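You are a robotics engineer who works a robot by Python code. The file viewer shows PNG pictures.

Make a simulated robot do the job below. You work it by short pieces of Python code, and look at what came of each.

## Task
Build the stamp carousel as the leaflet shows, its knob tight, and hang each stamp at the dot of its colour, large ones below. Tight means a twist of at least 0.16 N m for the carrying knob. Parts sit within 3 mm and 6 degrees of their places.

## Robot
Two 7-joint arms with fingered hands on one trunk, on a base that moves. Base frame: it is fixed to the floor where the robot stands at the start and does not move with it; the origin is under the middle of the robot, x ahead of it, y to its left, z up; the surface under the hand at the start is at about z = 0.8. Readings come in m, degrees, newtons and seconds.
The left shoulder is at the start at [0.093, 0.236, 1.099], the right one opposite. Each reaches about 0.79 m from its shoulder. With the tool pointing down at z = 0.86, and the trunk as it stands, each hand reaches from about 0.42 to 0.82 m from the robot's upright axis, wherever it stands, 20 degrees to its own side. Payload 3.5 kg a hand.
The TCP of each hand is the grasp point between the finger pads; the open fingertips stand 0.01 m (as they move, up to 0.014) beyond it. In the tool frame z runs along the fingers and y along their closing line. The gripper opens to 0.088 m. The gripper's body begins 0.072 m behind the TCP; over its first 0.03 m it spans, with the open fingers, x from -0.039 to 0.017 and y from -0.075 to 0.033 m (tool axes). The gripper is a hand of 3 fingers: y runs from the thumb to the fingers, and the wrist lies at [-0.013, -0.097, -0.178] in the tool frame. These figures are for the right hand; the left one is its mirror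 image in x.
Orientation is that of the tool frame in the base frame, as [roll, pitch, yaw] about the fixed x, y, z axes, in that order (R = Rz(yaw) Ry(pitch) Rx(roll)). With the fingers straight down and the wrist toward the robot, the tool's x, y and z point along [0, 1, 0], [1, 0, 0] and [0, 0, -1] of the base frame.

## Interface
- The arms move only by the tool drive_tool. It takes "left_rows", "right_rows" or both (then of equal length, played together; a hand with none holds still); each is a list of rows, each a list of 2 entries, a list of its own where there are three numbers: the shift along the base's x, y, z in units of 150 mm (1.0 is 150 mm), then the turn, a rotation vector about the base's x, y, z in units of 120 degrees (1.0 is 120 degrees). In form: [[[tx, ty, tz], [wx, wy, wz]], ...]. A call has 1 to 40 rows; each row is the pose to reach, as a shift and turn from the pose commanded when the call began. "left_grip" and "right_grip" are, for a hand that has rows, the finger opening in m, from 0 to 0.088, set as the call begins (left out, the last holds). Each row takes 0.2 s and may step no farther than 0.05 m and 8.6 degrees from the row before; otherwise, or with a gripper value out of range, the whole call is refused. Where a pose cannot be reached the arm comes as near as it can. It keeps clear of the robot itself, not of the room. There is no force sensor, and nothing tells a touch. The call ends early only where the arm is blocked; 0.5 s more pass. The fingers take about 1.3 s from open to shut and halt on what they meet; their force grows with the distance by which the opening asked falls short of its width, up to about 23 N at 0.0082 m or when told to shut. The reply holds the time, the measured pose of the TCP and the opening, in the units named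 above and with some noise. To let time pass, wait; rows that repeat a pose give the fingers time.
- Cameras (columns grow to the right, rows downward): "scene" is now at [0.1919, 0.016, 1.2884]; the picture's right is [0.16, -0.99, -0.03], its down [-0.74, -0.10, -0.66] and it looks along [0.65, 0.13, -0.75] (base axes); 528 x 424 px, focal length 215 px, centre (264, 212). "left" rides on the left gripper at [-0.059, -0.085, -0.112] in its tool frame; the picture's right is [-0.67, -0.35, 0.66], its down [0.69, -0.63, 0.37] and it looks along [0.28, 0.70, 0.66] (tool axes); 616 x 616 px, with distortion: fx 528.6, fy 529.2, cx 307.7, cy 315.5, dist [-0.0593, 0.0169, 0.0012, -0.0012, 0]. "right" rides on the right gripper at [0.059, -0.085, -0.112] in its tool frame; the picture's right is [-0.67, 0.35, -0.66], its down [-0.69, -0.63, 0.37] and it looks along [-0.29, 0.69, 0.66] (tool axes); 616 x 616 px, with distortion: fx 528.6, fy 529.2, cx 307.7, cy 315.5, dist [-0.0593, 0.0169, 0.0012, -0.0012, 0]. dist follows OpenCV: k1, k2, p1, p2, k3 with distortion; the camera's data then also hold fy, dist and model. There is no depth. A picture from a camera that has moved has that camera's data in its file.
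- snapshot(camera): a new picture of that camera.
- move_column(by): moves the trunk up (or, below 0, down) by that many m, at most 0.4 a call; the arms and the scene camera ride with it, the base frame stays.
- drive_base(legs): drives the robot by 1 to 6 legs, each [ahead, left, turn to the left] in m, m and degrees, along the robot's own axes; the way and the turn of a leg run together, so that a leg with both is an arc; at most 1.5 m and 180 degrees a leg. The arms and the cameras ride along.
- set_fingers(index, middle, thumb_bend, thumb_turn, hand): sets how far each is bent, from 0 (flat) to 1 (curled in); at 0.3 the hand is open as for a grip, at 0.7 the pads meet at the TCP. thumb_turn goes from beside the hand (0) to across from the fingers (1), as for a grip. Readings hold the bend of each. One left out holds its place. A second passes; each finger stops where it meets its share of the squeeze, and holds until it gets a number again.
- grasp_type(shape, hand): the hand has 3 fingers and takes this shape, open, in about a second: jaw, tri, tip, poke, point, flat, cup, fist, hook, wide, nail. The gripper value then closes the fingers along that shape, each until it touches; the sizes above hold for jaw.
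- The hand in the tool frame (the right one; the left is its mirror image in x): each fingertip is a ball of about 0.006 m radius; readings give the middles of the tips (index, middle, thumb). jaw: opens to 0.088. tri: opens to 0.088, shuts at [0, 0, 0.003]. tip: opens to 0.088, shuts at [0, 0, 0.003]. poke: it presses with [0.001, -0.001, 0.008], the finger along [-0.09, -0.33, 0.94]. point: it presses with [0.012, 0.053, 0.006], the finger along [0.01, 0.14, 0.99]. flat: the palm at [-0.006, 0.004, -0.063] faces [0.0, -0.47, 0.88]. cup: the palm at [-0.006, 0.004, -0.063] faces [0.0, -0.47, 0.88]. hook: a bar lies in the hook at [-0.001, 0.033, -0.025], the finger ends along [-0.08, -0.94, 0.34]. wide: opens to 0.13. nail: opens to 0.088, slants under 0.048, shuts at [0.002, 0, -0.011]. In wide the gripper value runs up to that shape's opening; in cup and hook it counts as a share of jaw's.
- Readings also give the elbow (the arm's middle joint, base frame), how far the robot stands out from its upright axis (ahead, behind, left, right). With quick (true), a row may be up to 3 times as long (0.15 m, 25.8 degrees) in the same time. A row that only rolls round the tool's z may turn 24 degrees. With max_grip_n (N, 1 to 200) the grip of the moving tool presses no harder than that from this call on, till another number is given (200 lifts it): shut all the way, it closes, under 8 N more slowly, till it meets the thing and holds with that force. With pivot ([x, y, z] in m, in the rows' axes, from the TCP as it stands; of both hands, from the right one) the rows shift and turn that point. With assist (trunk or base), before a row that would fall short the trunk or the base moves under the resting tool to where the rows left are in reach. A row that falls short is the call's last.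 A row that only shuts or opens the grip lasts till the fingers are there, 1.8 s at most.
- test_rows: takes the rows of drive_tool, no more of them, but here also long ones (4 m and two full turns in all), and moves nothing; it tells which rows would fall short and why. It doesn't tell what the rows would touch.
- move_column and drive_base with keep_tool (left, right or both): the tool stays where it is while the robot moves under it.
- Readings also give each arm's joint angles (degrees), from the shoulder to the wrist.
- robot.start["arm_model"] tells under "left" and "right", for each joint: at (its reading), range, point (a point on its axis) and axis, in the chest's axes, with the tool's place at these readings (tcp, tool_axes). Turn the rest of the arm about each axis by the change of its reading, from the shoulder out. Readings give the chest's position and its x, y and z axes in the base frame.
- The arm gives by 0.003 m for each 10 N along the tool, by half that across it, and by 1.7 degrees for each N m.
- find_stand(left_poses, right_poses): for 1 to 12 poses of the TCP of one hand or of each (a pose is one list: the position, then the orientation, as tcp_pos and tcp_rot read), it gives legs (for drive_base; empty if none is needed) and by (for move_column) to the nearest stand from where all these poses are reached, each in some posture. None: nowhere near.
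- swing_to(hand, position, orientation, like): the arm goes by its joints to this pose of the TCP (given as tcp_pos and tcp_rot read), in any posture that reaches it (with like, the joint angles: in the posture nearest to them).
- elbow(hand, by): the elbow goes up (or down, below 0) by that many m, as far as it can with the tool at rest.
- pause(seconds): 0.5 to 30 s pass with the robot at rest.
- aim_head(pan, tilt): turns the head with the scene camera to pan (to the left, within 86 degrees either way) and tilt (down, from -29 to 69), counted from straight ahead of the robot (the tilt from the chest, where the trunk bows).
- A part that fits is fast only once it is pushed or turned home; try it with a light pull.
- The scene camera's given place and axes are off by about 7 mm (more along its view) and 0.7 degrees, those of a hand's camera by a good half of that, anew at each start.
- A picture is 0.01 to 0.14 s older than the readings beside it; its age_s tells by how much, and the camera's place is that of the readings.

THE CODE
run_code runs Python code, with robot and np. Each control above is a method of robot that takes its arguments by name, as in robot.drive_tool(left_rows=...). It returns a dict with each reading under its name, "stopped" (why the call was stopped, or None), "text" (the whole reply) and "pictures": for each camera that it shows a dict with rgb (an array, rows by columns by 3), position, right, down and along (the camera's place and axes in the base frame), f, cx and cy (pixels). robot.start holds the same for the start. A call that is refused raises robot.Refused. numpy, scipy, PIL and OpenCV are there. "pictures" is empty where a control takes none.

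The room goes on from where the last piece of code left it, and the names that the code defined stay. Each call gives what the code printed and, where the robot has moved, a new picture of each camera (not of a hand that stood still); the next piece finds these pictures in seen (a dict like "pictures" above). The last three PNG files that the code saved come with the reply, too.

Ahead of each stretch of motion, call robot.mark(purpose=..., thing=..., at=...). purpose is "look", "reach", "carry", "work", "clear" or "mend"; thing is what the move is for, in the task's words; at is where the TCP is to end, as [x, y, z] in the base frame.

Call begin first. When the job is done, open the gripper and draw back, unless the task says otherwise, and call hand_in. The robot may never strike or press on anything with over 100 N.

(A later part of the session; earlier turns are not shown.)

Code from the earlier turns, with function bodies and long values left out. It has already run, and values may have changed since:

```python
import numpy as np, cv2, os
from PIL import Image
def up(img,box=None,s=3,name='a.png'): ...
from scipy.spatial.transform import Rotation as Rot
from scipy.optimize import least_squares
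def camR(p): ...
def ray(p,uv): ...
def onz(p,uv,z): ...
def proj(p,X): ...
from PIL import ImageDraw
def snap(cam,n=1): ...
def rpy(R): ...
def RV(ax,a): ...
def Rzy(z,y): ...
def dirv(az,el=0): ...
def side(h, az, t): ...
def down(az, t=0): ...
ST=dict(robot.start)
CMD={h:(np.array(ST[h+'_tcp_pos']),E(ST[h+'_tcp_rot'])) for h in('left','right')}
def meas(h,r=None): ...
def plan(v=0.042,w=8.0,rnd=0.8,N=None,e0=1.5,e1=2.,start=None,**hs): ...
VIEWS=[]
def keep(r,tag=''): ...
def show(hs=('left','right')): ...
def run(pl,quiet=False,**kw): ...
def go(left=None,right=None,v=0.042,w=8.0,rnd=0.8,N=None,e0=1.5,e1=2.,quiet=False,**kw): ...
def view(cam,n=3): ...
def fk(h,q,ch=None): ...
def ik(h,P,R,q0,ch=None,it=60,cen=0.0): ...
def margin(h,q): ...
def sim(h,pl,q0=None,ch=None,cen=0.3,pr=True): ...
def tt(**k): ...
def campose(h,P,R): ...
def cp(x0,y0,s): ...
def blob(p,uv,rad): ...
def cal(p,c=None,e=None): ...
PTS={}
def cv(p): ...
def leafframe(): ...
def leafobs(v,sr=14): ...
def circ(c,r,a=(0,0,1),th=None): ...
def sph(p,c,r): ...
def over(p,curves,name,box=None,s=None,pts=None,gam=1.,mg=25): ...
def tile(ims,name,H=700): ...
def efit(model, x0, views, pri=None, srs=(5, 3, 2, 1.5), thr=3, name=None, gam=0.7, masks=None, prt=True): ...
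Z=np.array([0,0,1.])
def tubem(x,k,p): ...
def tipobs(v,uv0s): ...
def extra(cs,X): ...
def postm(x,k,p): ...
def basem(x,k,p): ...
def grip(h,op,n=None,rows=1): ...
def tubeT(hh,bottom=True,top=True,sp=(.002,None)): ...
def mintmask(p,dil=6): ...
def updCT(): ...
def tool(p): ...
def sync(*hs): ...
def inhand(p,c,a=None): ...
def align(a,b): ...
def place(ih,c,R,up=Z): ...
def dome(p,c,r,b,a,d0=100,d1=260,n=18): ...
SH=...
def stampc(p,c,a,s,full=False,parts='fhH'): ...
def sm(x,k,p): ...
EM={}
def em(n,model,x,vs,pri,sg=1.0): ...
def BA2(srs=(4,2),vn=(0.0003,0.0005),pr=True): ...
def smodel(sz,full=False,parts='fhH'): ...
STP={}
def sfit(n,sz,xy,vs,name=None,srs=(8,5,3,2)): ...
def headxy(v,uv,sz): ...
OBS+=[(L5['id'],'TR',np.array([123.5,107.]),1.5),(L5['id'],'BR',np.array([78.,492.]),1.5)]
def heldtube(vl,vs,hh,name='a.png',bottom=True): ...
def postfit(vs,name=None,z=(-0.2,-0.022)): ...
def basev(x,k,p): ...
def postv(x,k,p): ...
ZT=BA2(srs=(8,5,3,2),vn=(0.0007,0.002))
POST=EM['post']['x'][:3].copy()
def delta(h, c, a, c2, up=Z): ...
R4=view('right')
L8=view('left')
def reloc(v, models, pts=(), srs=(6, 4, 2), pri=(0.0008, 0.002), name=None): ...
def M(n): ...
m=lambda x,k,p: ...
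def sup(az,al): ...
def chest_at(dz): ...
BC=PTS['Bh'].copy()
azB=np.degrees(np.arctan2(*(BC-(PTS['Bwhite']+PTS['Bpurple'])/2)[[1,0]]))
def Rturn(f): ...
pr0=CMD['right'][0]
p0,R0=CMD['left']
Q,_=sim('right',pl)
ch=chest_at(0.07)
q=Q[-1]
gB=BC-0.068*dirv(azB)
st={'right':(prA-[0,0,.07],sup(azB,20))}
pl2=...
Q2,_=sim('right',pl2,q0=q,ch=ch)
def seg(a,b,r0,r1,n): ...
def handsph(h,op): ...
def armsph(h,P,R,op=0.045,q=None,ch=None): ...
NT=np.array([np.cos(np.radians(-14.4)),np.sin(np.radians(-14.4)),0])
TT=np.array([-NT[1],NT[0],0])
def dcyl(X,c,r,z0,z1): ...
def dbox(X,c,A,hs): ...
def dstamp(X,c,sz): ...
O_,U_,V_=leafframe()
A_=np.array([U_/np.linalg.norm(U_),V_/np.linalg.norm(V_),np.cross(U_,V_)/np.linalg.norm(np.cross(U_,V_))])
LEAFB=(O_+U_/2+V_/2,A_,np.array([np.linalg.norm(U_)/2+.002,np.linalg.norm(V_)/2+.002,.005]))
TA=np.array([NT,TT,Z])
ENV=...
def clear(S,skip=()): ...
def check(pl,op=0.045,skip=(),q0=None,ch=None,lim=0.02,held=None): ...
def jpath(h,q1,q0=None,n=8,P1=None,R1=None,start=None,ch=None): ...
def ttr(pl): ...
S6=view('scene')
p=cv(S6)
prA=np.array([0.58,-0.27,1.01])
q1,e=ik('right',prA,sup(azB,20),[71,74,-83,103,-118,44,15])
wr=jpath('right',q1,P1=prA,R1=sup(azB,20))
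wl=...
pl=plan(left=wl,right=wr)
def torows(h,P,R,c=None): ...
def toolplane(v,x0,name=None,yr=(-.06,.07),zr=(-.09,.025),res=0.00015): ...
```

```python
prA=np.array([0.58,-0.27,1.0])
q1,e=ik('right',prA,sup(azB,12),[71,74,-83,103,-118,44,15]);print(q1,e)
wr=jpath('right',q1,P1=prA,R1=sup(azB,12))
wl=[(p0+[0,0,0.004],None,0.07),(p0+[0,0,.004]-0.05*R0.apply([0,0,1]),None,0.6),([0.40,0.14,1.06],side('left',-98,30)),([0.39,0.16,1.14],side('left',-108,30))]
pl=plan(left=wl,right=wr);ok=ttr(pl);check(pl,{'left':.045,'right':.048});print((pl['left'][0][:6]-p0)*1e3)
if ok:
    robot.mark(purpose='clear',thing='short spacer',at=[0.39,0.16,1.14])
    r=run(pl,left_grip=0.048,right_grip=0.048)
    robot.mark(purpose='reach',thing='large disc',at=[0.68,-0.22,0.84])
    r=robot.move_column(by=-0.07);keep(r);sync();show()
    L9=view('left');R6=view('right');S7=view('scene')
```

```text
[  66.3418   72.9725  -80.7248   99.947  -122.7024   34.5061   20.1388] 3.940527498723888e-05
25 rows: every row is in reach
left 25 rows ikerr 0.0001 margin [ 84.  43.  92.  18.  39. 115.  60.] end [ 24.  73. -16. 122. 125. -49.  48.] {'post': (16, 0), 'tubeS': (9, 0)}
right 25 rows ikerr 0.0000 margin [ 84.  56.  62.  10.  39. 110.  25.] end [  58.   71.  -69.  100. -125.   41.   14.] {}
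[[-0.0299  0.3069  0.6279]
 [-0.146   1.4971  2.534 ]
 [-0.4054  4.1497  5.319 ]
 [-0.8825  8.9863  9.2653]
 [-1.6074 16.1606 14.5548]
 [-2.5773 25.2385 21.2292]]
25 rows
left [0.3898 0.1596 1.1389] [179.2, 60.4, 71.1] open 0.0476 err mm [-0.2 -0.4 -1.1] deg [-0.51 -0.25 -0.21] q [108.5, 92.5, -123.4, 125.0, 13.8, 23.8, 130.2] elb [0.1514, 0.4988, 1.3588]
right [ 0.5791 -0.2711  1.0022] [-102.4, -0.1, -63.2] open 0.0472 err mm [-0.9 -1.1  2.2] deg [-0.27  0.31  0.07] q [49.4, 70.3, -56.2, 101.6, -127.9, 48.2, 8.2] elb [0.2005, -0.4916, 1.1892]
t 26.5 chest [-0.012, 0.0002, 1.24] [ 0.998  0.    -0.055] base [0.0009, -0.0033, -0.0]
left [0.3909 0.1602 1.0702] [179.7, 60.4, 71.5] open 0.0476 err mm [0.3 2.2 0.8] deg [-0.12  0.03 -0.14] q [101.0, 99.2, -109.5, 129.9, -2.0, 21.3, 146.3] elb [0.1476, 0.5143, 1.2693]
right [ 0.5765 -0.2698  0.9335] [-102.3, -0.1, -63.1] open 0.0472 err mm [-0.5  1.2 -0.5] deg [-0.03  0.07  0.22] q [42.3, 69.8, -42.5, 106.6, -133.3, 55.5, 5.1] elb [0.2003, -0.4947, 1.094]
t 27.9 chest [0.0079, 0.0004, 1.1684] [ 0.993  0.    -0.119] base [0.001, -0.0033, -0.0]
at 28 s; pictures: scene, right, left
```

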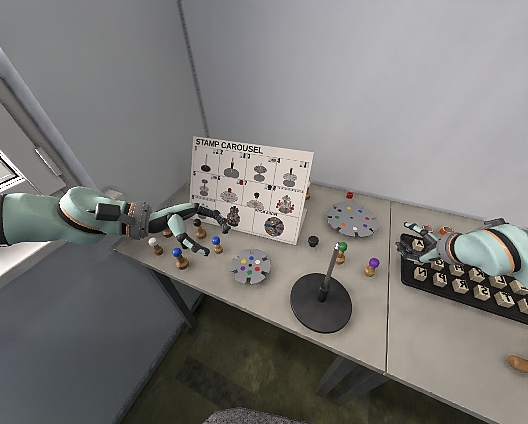

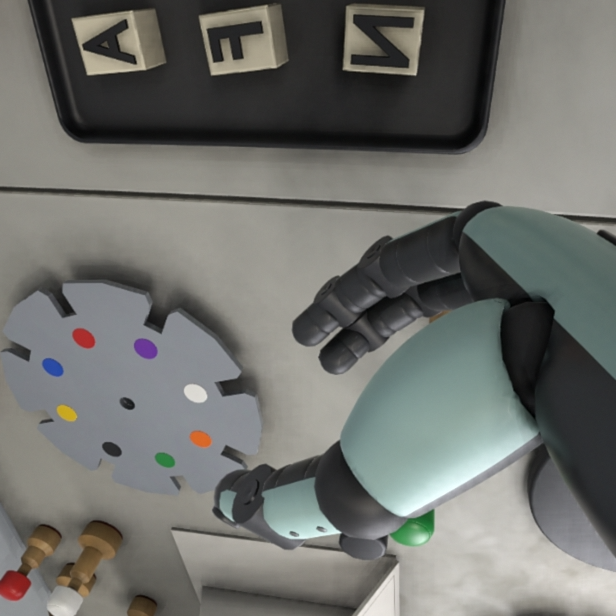

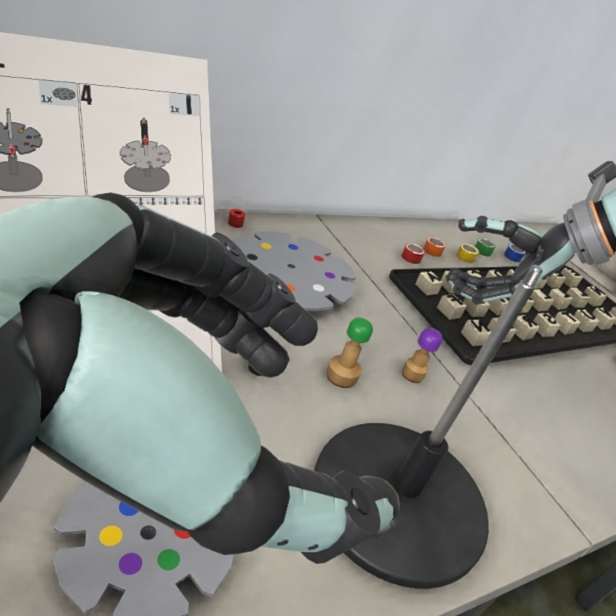

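```python
def dots(v,g,cols,rad,sg=.3):
    for c in cols: OBS.append((v['id'],g+c,blob(v,proj(cv(v),PTS[g+c]),rad),sg))
dots(R6,'B',['red','purple','white','orange','green','black','yellow','blue'],11.5)
dots(L9,'B',['red','purple','white','yellow','blue'],6);dots(L9,'S',['yellow','purple','green'],12.5)
dots(S7,'B',['red','purple','white','orange','green','black','yellow','blue'],2.6);dots(S7,'S',['yellow','purple','green','blue','red','white'],2.8)
dots(L8,'B',['green','orange','yellow','blue'],9)
print(leafobs(L9['id']),leafobs(S7['id']))
for n in('st_Lgreen','st_Spurple'): EM[n]['vs']+=[L9['id'],L8['id']]
EM['post']['vs']+=[L9['id']];EM['base']['vs']+=[L9['id']]
em('st_Lwhite',smodel('L'),STP['Lwhite'],[5,2,L8,R6],[.02]*3)
tipobs(R6['id'],[(309,328),(337,357)]);
for n in('held','held2'): EM[n]['sg']=1.5
updCT();ZT=BA2(srs=(6,3,2),vn=(0.0007,0.002))
POST=EM['post']['x'][:3].copy();BC=PTS['Bh'].copy();print(BC)
p=cv(L9);t,R=tool(R6)
ys=np.arange(-.07,.07,.0002);zs=np.arange(.03,-.13,-.0002);Y,Zz=np.meshgrid(ys,zs,indexing='ij')
uv=proj(p,t+R.apply(np.c_[np.full(Y.size,-.01),Y.ravel(),Zz.ravel()])).astype(np.float32)
im=Image.fromarray(cv2.remap((255*(p['rgb']/255.)**.6).astype(np.uint8),uv[:,0].reshape(Y.shape),uv[:,1].reshape(Y.shape),cv2.INTER_CUBIC));d=ImageDraw.Draw(im)
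for y in np.arange(-.06,.071,.01): r_=(y+.07)/.0002;d.line([(0,r_),(im.width,r_)],fill=(255,255,0));d.text((2,r_),'y%d'%round(y*1e3),fill=(255,0,0))
for z in np.arange(-.12,.03,.01): c=(.03-z)/.0002;d.line([(c,0),(c,im.height)],fill=(255,255,0));d.text((c+2,2),'z%d'%round(z*1e3),fill=(255,0,0))
im.save('a.png');print(ST['right_fingertips'],ST['right_bend'])
m=efit(lambda x,k,p:tubeT(.06)([*x,0,0],k,p),[POST[0],POST[1],0.878],[cv(L9),cv(S7)],pri=[.003,.003,.01],name='b.png')
```

```text
5 50
23 0 [309.3135 328.3668   0.0058] [311.058  331.5462]
23 1 [336.4789 356.6594   0.0059] [341.4922 355.7444]
scene [-3.6 -1.7  4.8] [ 0.31 -0.55  0.38] sd [0.8 1.1 0.8] [0.09 0.08 0.07]
left [1.5 2.9 4.9] [0.12 0.06 0.34] sd [0.4 0.4 0.6] [0.05 0.07 0.06]
right [ 0.3  2.1 -1.9] [-0.51  0.04 -0.05] sd [0.4 0.4 0.7] [0.07 0.06 0.07]
st_Lblack [0.6097 0.3381 0.7994] [np.float64(0.35), np.float64(0.2), np.float64(0.24), np.float64(0.33)]
st_Sblue [0.5529 0.2553 0.7996] [np.float64(0.26), np.float64(0.21), np.float64(0.22), np.float64(0.21)]
st_Lgreen [ 0.5729 -0.128   0.7992] [np.float64(0.26), np.float64(0.24), np.float64(0.23), np.float64(0.23), np.float64(0.14), np.float64(0.27)]
st_Spurple [ 0.5372 -0.212   0.7994] [np.float64(0.24), np.float64(0.22), np.float64(0.27), np.float64(0.14), np.float64(0.16), np.float64(0.25), np.float64(0.26), np.float64(0.27)]
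st_Lred [0.6013 0.4606 0.7992] [np.float64(0.22), np.float64(0.3), np.float64(0.27), np.float64(0.21)]
post [ 0.43   -0.069   1.0456  0.0035] [np.float64(0.21), np.float64(0.31), np.float64(0.21), np.float64(0.17), np.float64(0.31), np.float64(0.27), np.float64(0.23), np.float64(0.29), np.float64(0.2)]
tubeL [0.5552 0.3733 0.8892] [np.float64(0.32), np.float64(0.35), np.float64(0.35), np.float64(0.38)]
held [ 0.4309 -0.0689  1.1187 -0.0111  0.061 ] [np.float64(0.25), np.float64(0.13)]
base [ 0.4299 -0.069   0.8092] [np.float64(0.07), np.float64(0.08), np.float64(0.06), np.float64(0.08), np.float64(0.09), np.float64(0.07), np.float64(0.1), np.float64(0.06), np.float64(0.1)]
held2 [ 0.4305 -0.0684  1.1073  0.0247 -0.0115] [np.float64(0.18), np.float64(0.23)]
st_Lwhite [ 0.8735 -0.0211  0.7995] [np.float64(0.26), np.float64(0.21), np.float64(0.24), np.float64(0.32)]
zt [0.7994] tipoff [-0.1966 -0.317   0.3013]
{0: (np.float64(0.2), np.float64(0.02), np.float64(0.05)), 1: (np.float64(0.7), np.float64(0.14), np.float64(0.03)), 2: (np.float64(0.5), np.float64(0.04), np.float64(0.03)), 4: (np.float64(0.1), np.float64(0.1), np.float64(0.02)), 5: (np.float64(0.8), np.float64(0.07), np.float64(0.03)), 6: (np.float64(0.1), np.float64(0.01), np.float64(0.06)), 7: (np.float64(0.9), np.float64(0.06), np.float64(0.03)), 8: (np.float64(0.1), np.float64(0.01), np.float64(0.05)), 9: (np.float64(1.3), np.float64(0.04), np.float64(0.03)), 12: (np.float64(0.8), np.float64(0.08), np.float64(0.33)), 13: (np.float64(0.3), np.float64(0.05), np.float64(0.01)), 14: (np.float64(0.1), np.float64(0.01), np.float64(0.05)), 15: (np.float64(1.4), np.float64(0.08), np.float64(0.06)), 16: (np.float64(0.1), np.float64(0.05), np.float64(0.02)), 19: (np.float64(0.4), np.float64(0.04), np.float64(0.08)), 22: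 (np.float64(1.3), np.float64(0.04), np.float64(0.05)), 23: (np.float64(0.5), np.float64(0.11), np.float64(0.04)), 24: (np.float64(0.3), np.float64(0.01), np.float64(0.05))}
[ 0.7471 -0.1863  0.8208]
[[0.0049, 0.029, 0.0033], [-0.0091, 0.0305, 0.0026], [0.0003, -0.0299, 0.0032]] [0.49, 0.48, 0.48, 1.0]
fit [ 0.4299 -0.0699  0.8782] sd [0.12 0.27 0.31] n 161 med 0.26 inl 0.72
at 28 s; pictures: a.png, b.png
```

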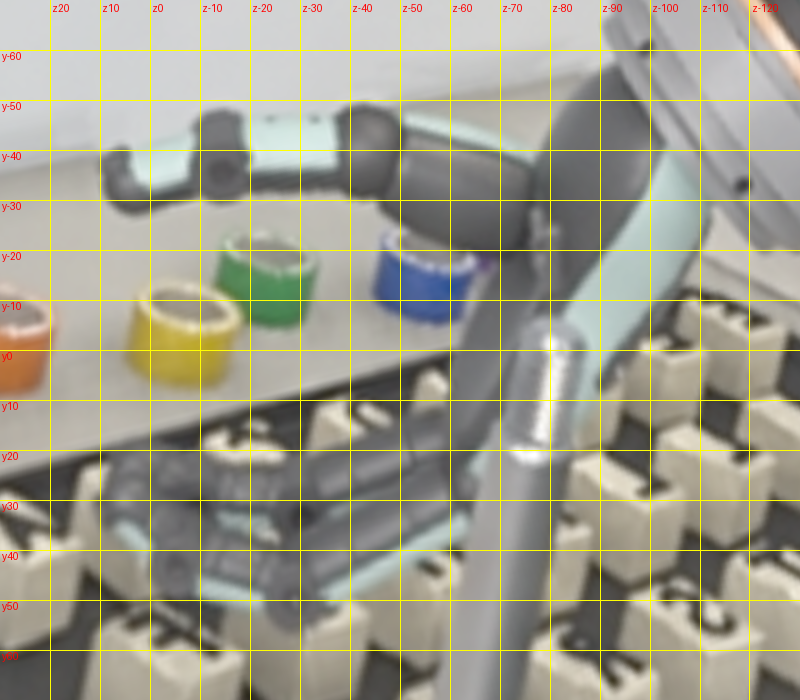

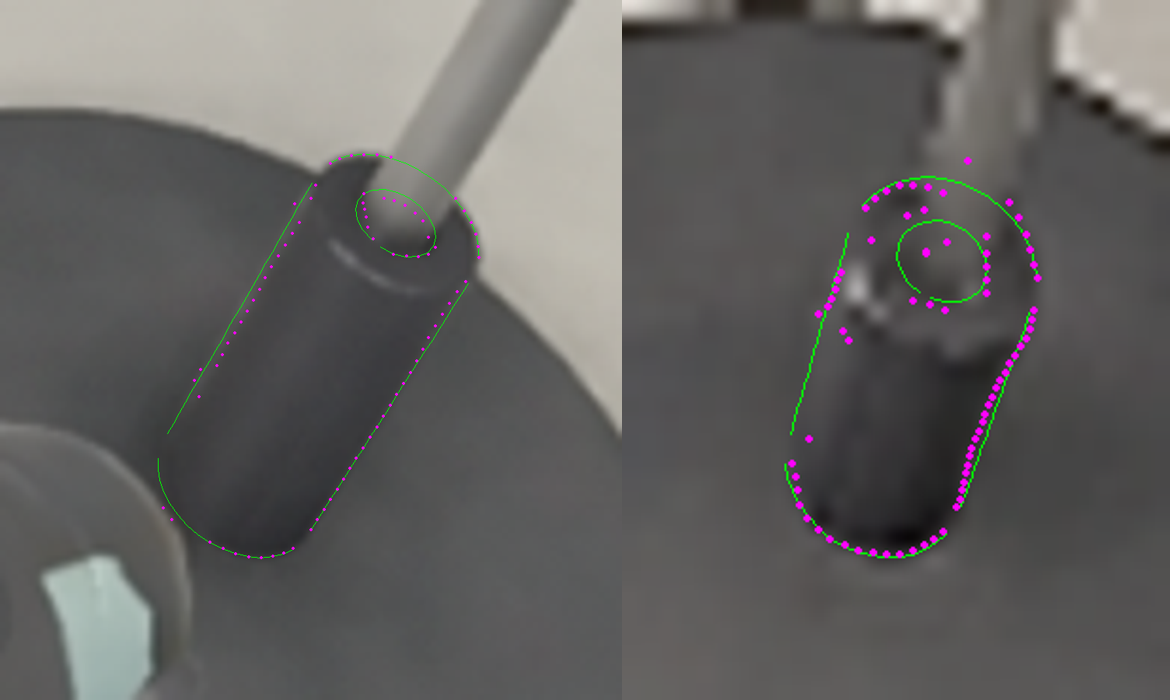

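```python
Lz=snap('left',10);Lz['cam']='left';Lz['e']=L9['e'];Lz['id']=-1
p=cv(Lz);t,R=tool(R6)
print('view dir in tool',R.inv().apply((t-p['position'])/np.linalg.norm(t-p['position'])))
over(p,[(t+R.apply(f))[None] for f in ST['right_fingertips']],'a.png',box=(435,200,575,320),s=10,gam=.55)
pr_=cv(R6)
over(pr_,[(t+R.apply(f))[None] for f in ST['right_fingertips']],'b.png',box=(270,180,540,400),s=5,gam=.5)
p2=cv(S7);over(p2,[(t+R.apply(f))[None] for f in ST['right_fingertips']],'c.png',box=(385,215,465,275),s=14,gam=.6);
```

```text
view dir in tool [0.9227 0.3807 0.0613]
at 28 s; pictures: a.png, b.png, c.png
```

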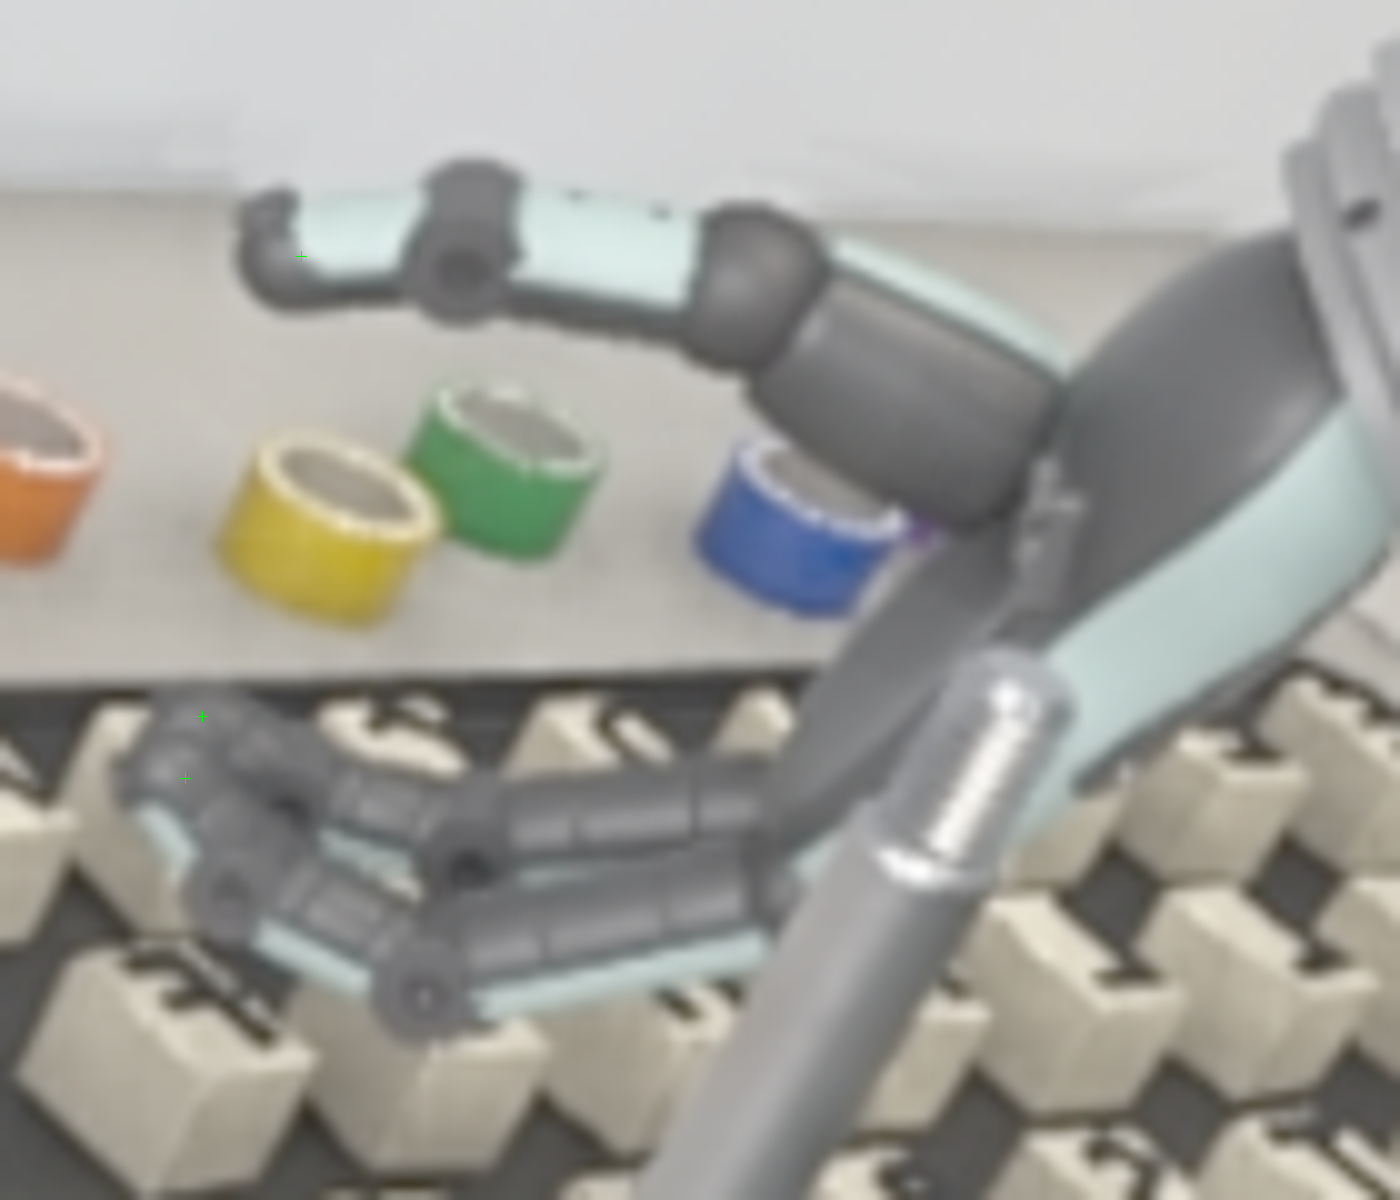

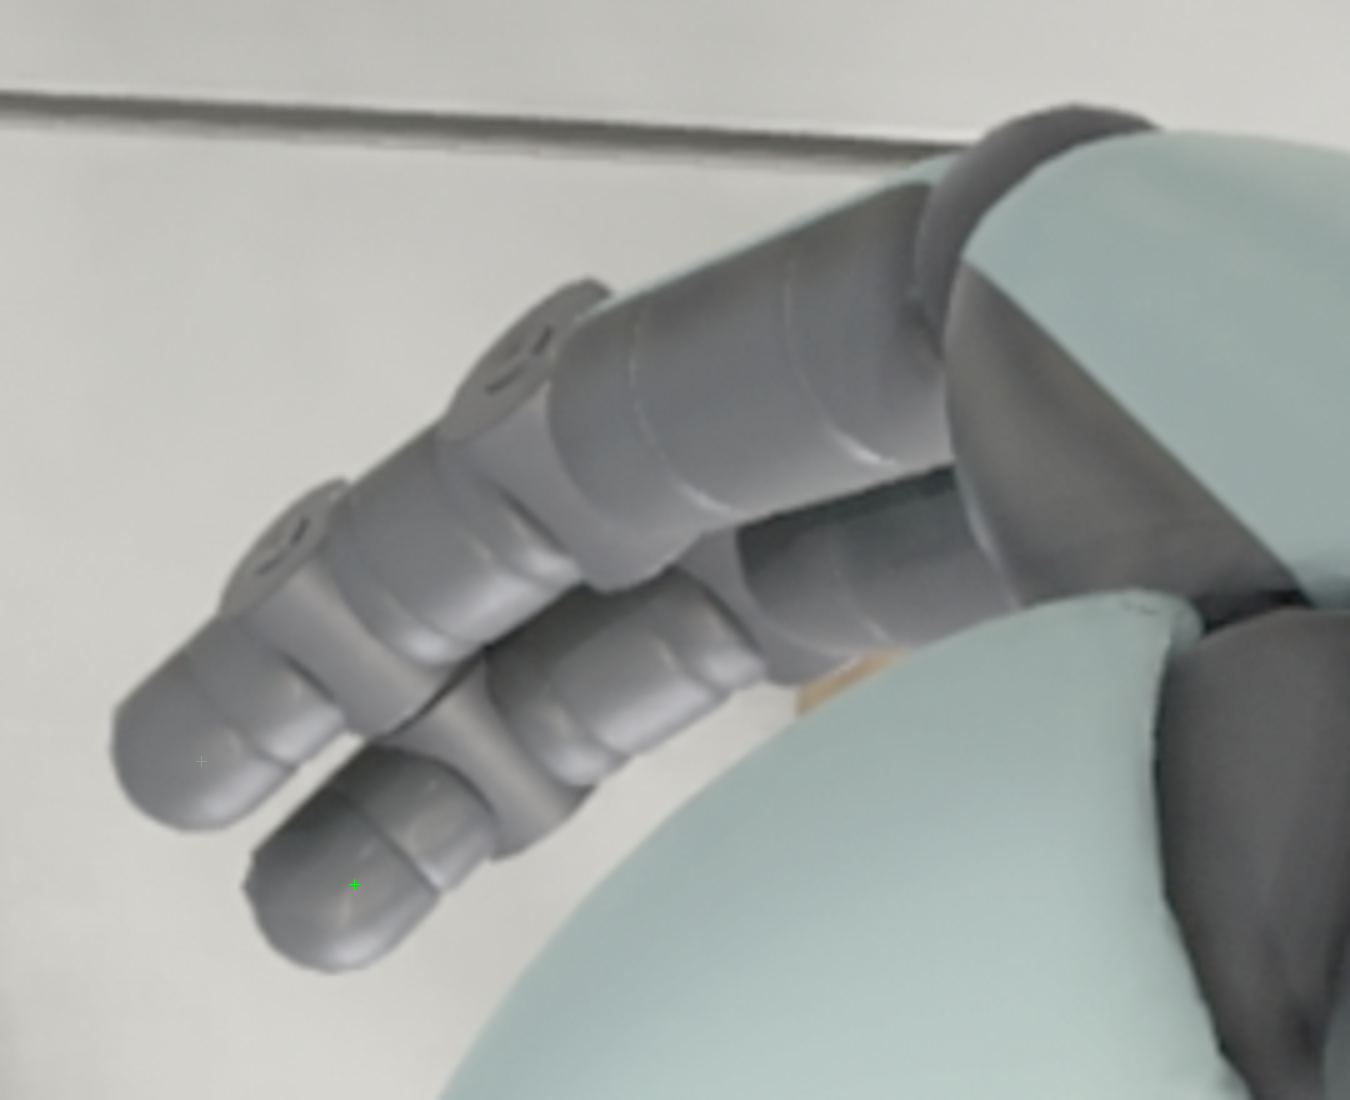

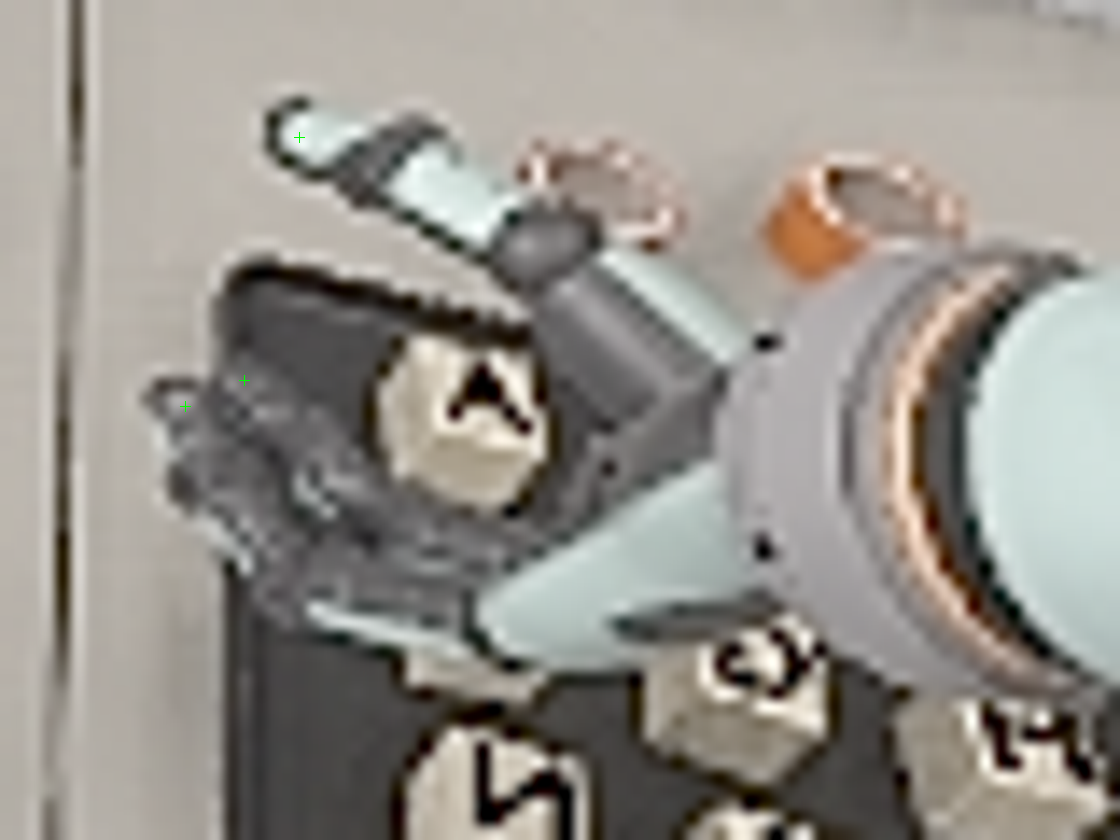

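```python
def tp(p,uv,x0):
    o=R.inv().apply(p['position']-t);d=R.inv().apply(ray(p,uv));return ((o+d*(x0-o[0])/d[0])*1e3).round(1)
fa=cp(435,200,10);fb=cp(270,180,5)
for n,U,xs in[('mid tip',(183,770),[-.009]),('mid DIP',(228,893),[-.016,-.018]),('mid PIP',(423,995),[-.018,-.021]),('mid MCP',(790,880),[-.02]),('idx DIP',(290,803),[-.001,.001]),('idx PIP',(468,862),[.0,.003]),('th IP',(458,268),[-.007]),('th MCP',(752,290),[-.003])]:
    print(n,[tp(p,fa(*U),x) for x in xs])
for n,U in[('idx DIP',(283,547)),('idx PIP',(520,358)),('idx tip',(197,742))]:
    print(n,[tp(pr_,fb(*U),x) for x in((.011,.012,.013,.014,.015) if 'tip' not in n else (.005,))])
print('plate thickness',[(onz(cv(L8),cp(200,90,6)(*a),0.8208),) for a in[(425,458)]])
X=onz(cv(L8),cp(200,90,6)(422,459),0.8208)
for dz in(.004,.005,.006): print(dz,(proj(cv(L8),X-[0,0,dz])-[200,90]+.5)*6-.5)
```

```text
mid tip [array([-9. , 29.6,  3.1])]
mid DIP [array([-16. ,  40.1,  -5.3]), array([-18. ,  39.1,  -5.4])]
mid PIP [array([-18. ,  45.9, -28.9]), array([-21. ,  44.4, -29. ])]
mid MCP [array([-20. ,  20.9, -63.5])]
idx DIP [array([-1. , 34.4, -8.9]), array([ 1. , 35.4, -8.8])]
idx PIP [array([  0. ,  37.1, -29.9]), array([  3. ,  38.5, -29.8])]
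th IP [array([ -7. , -34.8, -13.8])]
th MCP [array([ -3. , -37.4, -43.9])]
idx DIP [array([11. , 39.6, -5.5]), array([12. , 36.9, -7.7]), array([13. , 34.3, -9.9]), array([ 14. ,  31.7, -12.2]), array([ 15. ,  29. , -14.4])]
idx PIP [array([ 11. ,  47.4, -23.8]), array([ 12. ,  44.6, -25.6]), array([ 13. ,  41.9, -27.4]), array([ 14. ,  39.1, -29.3]), array([ 15. ,  36.3, -31.1])]
idx tip [array([ 5. , 31.8,  5.1])]
plate thickness [(array([ 0.6861, -0.1204,  0.8208]),)]
0.004 [416.7324 490.8257]
0.005 [415.4255 498.725 ]
0.006 [414.1226 506.6017]
at 28 s; pictures: none, as the robot has not moved
```

```python
azB=np.degrees(np.arctan2(*(BC-(PTS['Bwhite']+PTS['Bpurple'])/2)[[1,0]]));fB=dirv(azB)
GB=sup(azB,7)
def tipat(R,tip,X): return np.array(X)-R.apply(tip)
tipm=np.array([-0.001,0.0465,0.003])
def ptip(depth,hgt): X=BC-(0.090-depth)*fB;X[2]=ZT+hgt;return X
pre=tipat(GB,tipm,ptip(-0.014,0.014));print(pre)
pl=plan(right=[(pre-0.02*fB+[0,0,0.035],GB),(pre,GB)],v=0.025,e1=3);ok=ttr(pl);check(pl,.08)
if ok:
    robot.mark(purpose='reach',thing='large disc',at=tipat(GB,tipm,ptip(0.018,0.013)).tolist())
    r=run(pl,right_grip=0.08)
    R7=view('right');L10=view('left',8);print(ST['right_fingertips'],tool(R7)[0]-pre)
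    t,R=tool(R7);p=cv(L10)
    over(p,[(t+R.apply(f))[None] for f in ST['right_fingertips']],'a.png',mg=45,gam=.55)
```

```text
[ 0.657  -0.2327  0.8599]
8 rows: every row is in reach
right 8 rows ikerr 0.0000 margin [111.  77.  82.  39.  31. 111. 160.] end [  57.   55.  -65.   80. -129.   32.   12.] {'table': (7, 7), 'discB': (8, 7)}
8 rows
right [ 0.6588 -0.2321  0.8587] [-97.1, -0.2, -63.1] open 0.0813 err mm [ 1.8  0.6 -1.2] deg [-0.22 -0.    0.21] q [46.6, 49.5, -46.8, 80.6, -135.4, 43.0, -1.5] elb [0.2514, -0.4266, 1.0298]
t 30.1 chest [0.0083, 0.0007, 1.1684] [ 0.993  0.    -0.119] base [0.0009, -0.0033, -0.0]
[[0.0049, 0.0452, 0.0042], [-0.0095, 0.0457, 0.0038], [-0.0001, -0.047, 0.0023]] [ 0.0008  0.0018 -0.0007]
at 30 s; pictures: scene, right, a.png
```

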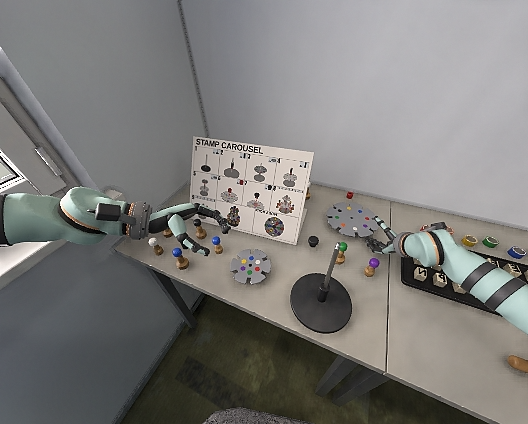

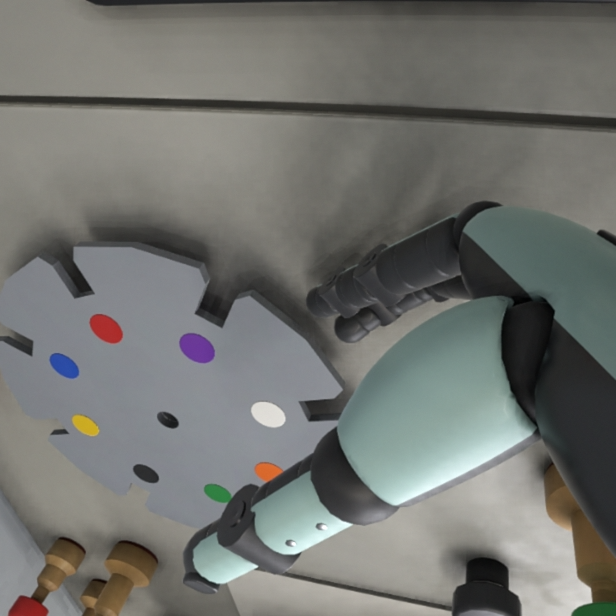

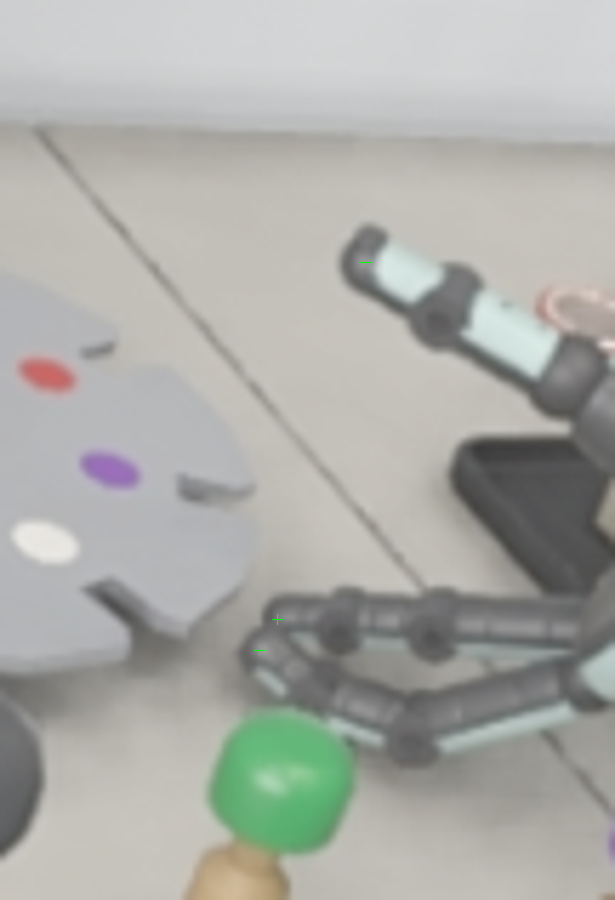

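```python
A=np.array([proj(p,t+R.apply(f)) for f in ST['right_fingertips']]);box=(int(A[:,0].min()-45),int(A[:,1].min()-45),int(A[:,0].max()+45),int(A[:,1].max()+45));s=min(10,900/max(box[2]-box[0],box[3]-box[1]))
cols=['red','purple','white','black','yellow','blue']
reloc(R7,[M('st_Lwhite')],[(PTS['B'+c],blob(R7,proj(cv(R7),PTS['B'+c]),17 if c in('red','purple','white') else 14)) for c in cols])
reloc(L10,[M('st_Lgreen'),M('st_Spurple'),M('base'),M('post')],[(PTS['B'+c],blob(L10,proj(cv(L10),PTS['B'+c]),6)) for c in['red','purple','white','yellow','blue']])
def toolc(v): # tool pose after re-anchoring
    a=cal(v);b=cv(v);t,R=tool(v);dR=Rot.from_matrix(camR(b)@camR(a).T);return b['position']+dR.apply(t-a['position']),dR*R
t,R=toolc(R7);p=cv(L10);fa=cp(box[0],box[1],s);print(t,meas('right')[0])
for n,U,x in[('mid tip',(262,648),-.0095),('mid DIP',(308,693),-.017),('mid PIP',(410,745),-.019),('idx tip',(281,617),.005),('idx DIP',(341,635),-.0),('idx PIP',(432,640),.002)]:
    a=tp(p,fa(*U),x);W=t+R.apply(a/1e3);print(n,a,'height',round((W[2]-ZT)*1e3,1),'r',round(np.linalg.norm((W-BC)[:2])*1e3,1))
for f in ST['right_fingertips']: W=t+R.apply(f);print('height',round((W[2]-ZT)*1e3,1),'r',round(np.linalg.norm((W-BC)[:2])*1e3,1),'lat',round((W-BC)@dirv(azB+90)*1e3,1))
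```

```text
reloc 25 [-0.1 -2.2  0.1] [-0.04 -0.   -0.04] med 0.27
reloc 26 [-0.7  0.4  0.1] [-0.02 -0.06  0.04] med 0.19
[ 0.6577 -0.2326  0.8579] [ 0.6588 -0.2321  0.8587]
mid tip [-9.5 45.8  5.4] height 12.4 r 101.1
mid DIP [-17.   48.4  -8.5] height 11.5 r 116.0
mid PIP [-19.   51.2 -33.6] height 11.7 r 141.3
idx tip [ 5.  45.3  5.7] height 12.9 r 100.6
idx DIP [ 0.  41.7 -9.6] height 18.3 r 115.2
idx PIP [  2.   36.5 -29.4] height 25.9 r 134.2
height 13.2 r 102.0 lat -6.2
height 12.7 r 102.7 lat 8.2
height 105.0 r 92.7 lat -0.9
at 30 s; pictures: none, as the robot has not moved
```

```python
tipw=t+R.apply(np.mean(ST['right_fingertips'][:2],0))
d=ptip(0.007,0.0092)+0.001*dirv(azB+90)-tipw;print(d)
p0,R0=CMD['right']
r=go(right=[(p0+[0,0,d[2]]+0.003*fB,None,0.6),(p0+d,None)],v=0.008,rnd=0.3,e0=1,e1=1.5)
R8=view('right');L11=view('left',5)
reloc(R8,[M('st_Lwhite')],[(PTS['B'+c],blob(R8,proj(cv(R8),PTS['B'+c]),18 if c in('red','purple','white') else 15)) for c in cols])
t,R=toolc(R8)
for f in ST['right_fingertips']: W=t+R.apply(f);print('height',round((W[2]-ZT)*1e3,1),'r',round(np.linalg.norm((W-BC)[:2])*1e3,1),'lat',round((W-BC)@dirv(azB+90)*1e3,1))
L11['e']=L10['e'];over(cv(L11),[(t+R.apply(f))[None] for f in ST['right_fingertips']]+[PTS['B'+c][None] for c in cols],'a.png',mg=30,gam=.55);
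```

```text
[ 0.0171  0.0086 -0.0038]
5 rows
right [ 0.6745 -0.2253  0.8546] [-97.1, -0.2, -63.1] open 0.0794 err mm [ 0.4 -1.2 -1.5] deg [-0.22 -0.    0.21] q [49.3, 46.6, -47.7, 74.9, -133.2, 42.5, -4.4] elb [0.2633, -0.4091, 1.0269]
t 31.6 chest [0.0075, 0.0009, 1.1684] [ 0.993 -0.    -0.118] base [0.0009, -0.0033, -0.0]
reloc 27 [-0.1 -1.8 -1. ] [-0.04 -0.13 -0.03] med 0.32
height 11.6 r 86.5 lat -7.8
height 12.3 r 86.6 lat 6.9
height 102.2 r 76.3 lat -2.2
at 32 s; pictures: scene, right, a.png
```

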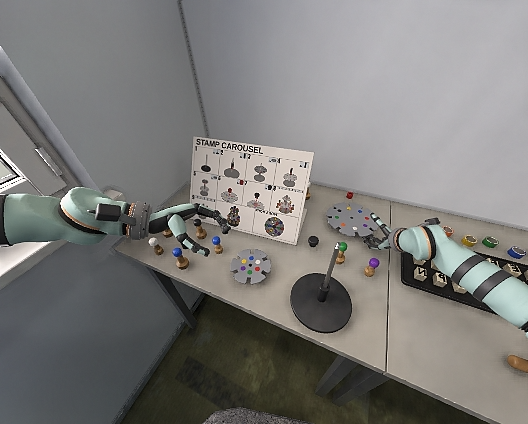

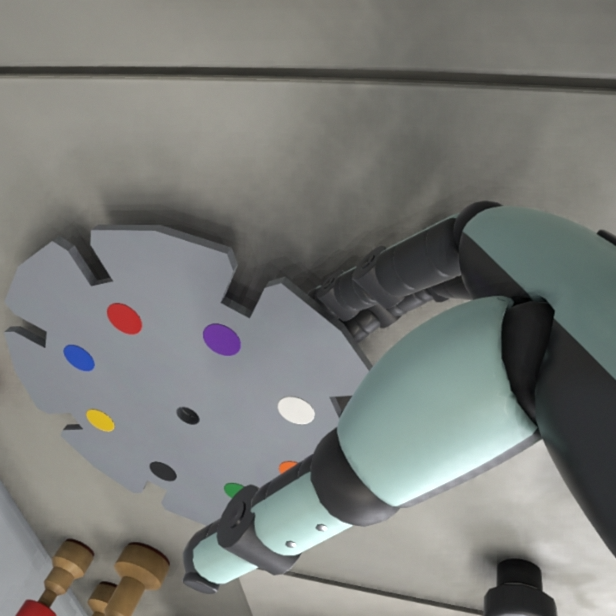

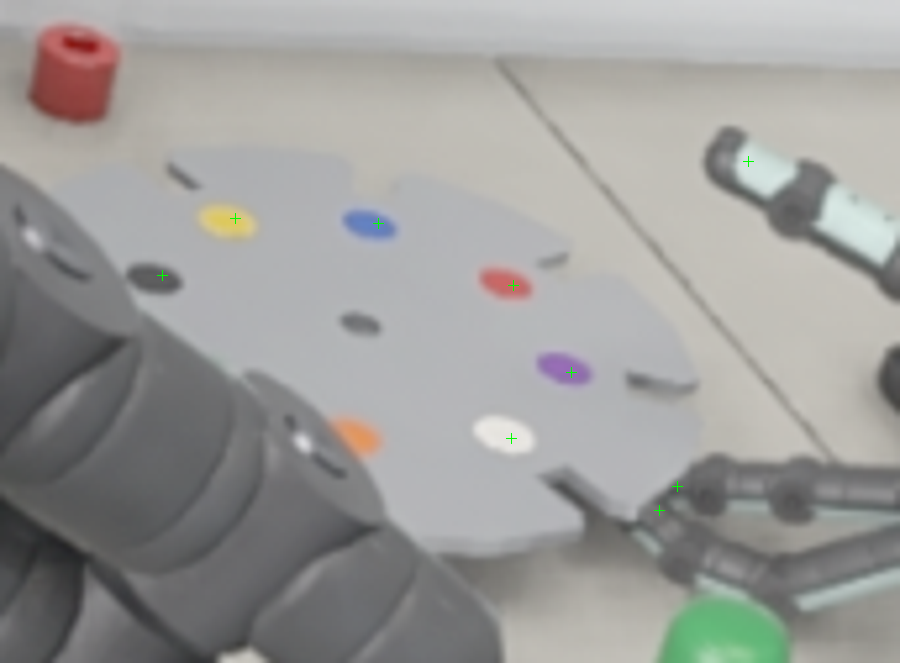

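```python
DCOL={'B':['yellow','black','green','orange','white','purple','red','blue'],'S':['blue','yellow','purple','green','red','white']}  # counter-clockwise from above
DR={'B':0.0527,'S':0.0247}
def dloc(g,c): i=DCOL[g].index(c);a=2*np.pi*i/len(DCOL[g]);return DR[g]*np.array([np.cos(a),np.sin(a),0])
def dpose(x): return np.array(x[:3]),Rot.from_rotvec([x[3],x[4],0])*Rot.from_rotvec([0,0,x[5]])
def dotm(g,cs):
    def m(x,k,p):
        t,R=dpose(x);a=R.apply(Z);c=cs[k] if isinstance(cs[0],(list,tuple)) else cs
        return [circ(t+R.apply(dloc(g,n)),.00745,a,np.linspace(0,2*np.pi,21)[:-1]) for n in c]
    return m
def dinit(g,v,d,x0,pri=(.05,.05,.05,.5,.5,1)):
    p=cv(v);x0=np.array(x0,float)
    def res(x): t,R=dpose(x);return np.r_[np.concatenate([proj(p,t+R.apply(dloc(g,n)))-uv for n,uv in d.items()]),(x-x0)/np.array(pri)]
    return least_squares(res,x0).x
def dfit(g,x0,vs,cs,name=None,pri=(.01,.01,.01,.2,.2,.2),srs=(7,4,2)):
    x=efit(dotm(g,cs),x0,[cv(v) for v in vs],pri=pri,srs=srs,name=name,prt=True);print('  disc',x[:3],'tilt',np.degrees(x[3:5]).round(2),'yaw',np.degrees(x[5]).round(1));return x
for g in 'BS': print(g,np.mean([np.linalg.norm((PTS[g+c]-PTS[g+'h'])[:2]) for c in DCOL[g]]))
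xD0=np.r_[BC,0,0,np.arctan2(*(PTS['Byellow']-BC)[[1,0]])]
R8['e']=R7['e'].copy();reloc(R8,[M('st_Lwhite')],pri=(.0008,.002))
xD=dfit('B',xD0,[R8,L11],[cols,['red','purple','white','yellow','blue','black']],'a.png')
t,R=toolc(R8);td,Rd=dpose(xD);print(ST['right_fingertips'],ST['right_bend'],t)
for f in ST['right_fingertips']: W=t+R.apply(f);l=Rd.inv().apply(W-td);print('height',round((W[2]-ZT)*1e3,1),'disc frame z',round(l[2]*1e3,1),'r',round(np.hypot(*l[:2])*1e3,1))
```

```text
B 0.052708582099029094
S 0.024589311780777754
reloc 27 [-0.5 -0.5 -0.1] [ 0.06 -0.07  0.06] med 0.24
fit [ 0.7482 -0.185   0.8207 -0.0053  0.015   0.0696] sd [0.1  0.08 0.09 1.35 1.25 1.11] n 240 med 0.23 inl 0.90
  disc [ 0.7482 -0.185   0.8207] tilt [-0.3   0.86] yaw 4.0
[[0.0051, 0.0442, 0.0034], [-0.0096, 0.0435, 0.0032], [-0.0001, -0.047, 0.0023]] [0.34, 0.35, 0.33, 0.98] [ 0.6738 -0.2252  0.8552]
height 11.6 disc frame z -11.1 r 86.8
height 12.2 disc frame z -10.5 r 86.9
height 102.2 disc frame z 79.7 r 77.8
at 32 s; pictures: a.png
```

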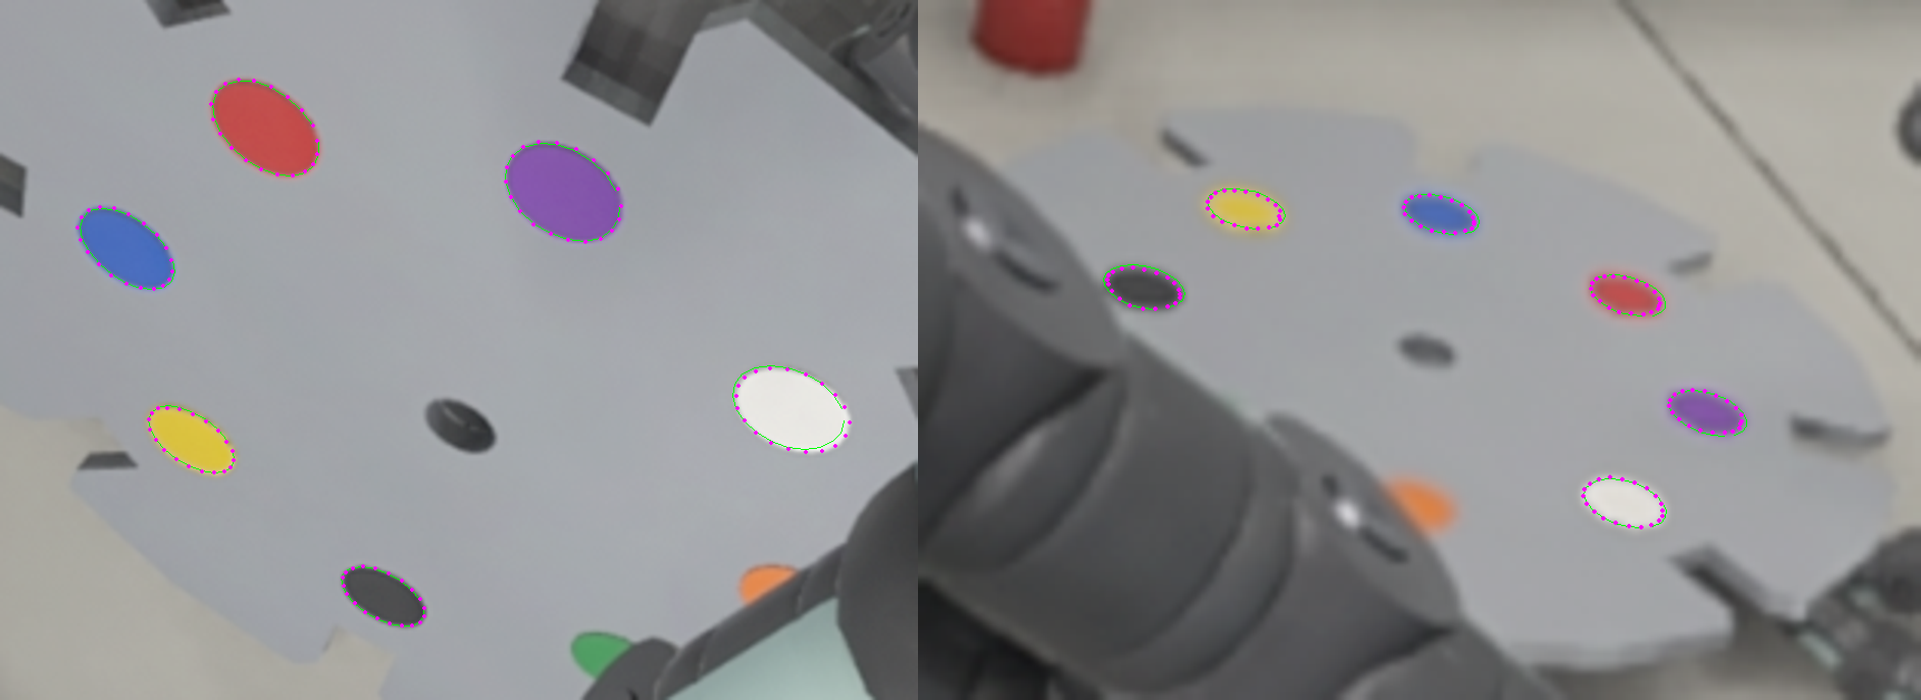

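```python
def g5(v,box,s,gam=.45): return Image.fromarray((255*(v['rgb']/255.)**gam).astype(np.uint8)).crop(box).resize(((box[2]-box[0])*s,(box[3]-box[1])*s),Image.BICUBIC)
tile([g5(R7,(290,220,480,360),5),g5(R8,(290,220,480,360),5)],'a.png')
c=proj(cv(L11),t-[0,0,.04]).astype(int);bx=(c[0]-30,c[1]-30,c[0]+65,c[1]+30)
tile([g5(L10,bx,10),g5(L11,bx,10)],'b.png',600)
```

```text
at 32 s; pictures: a.png, b.png
```

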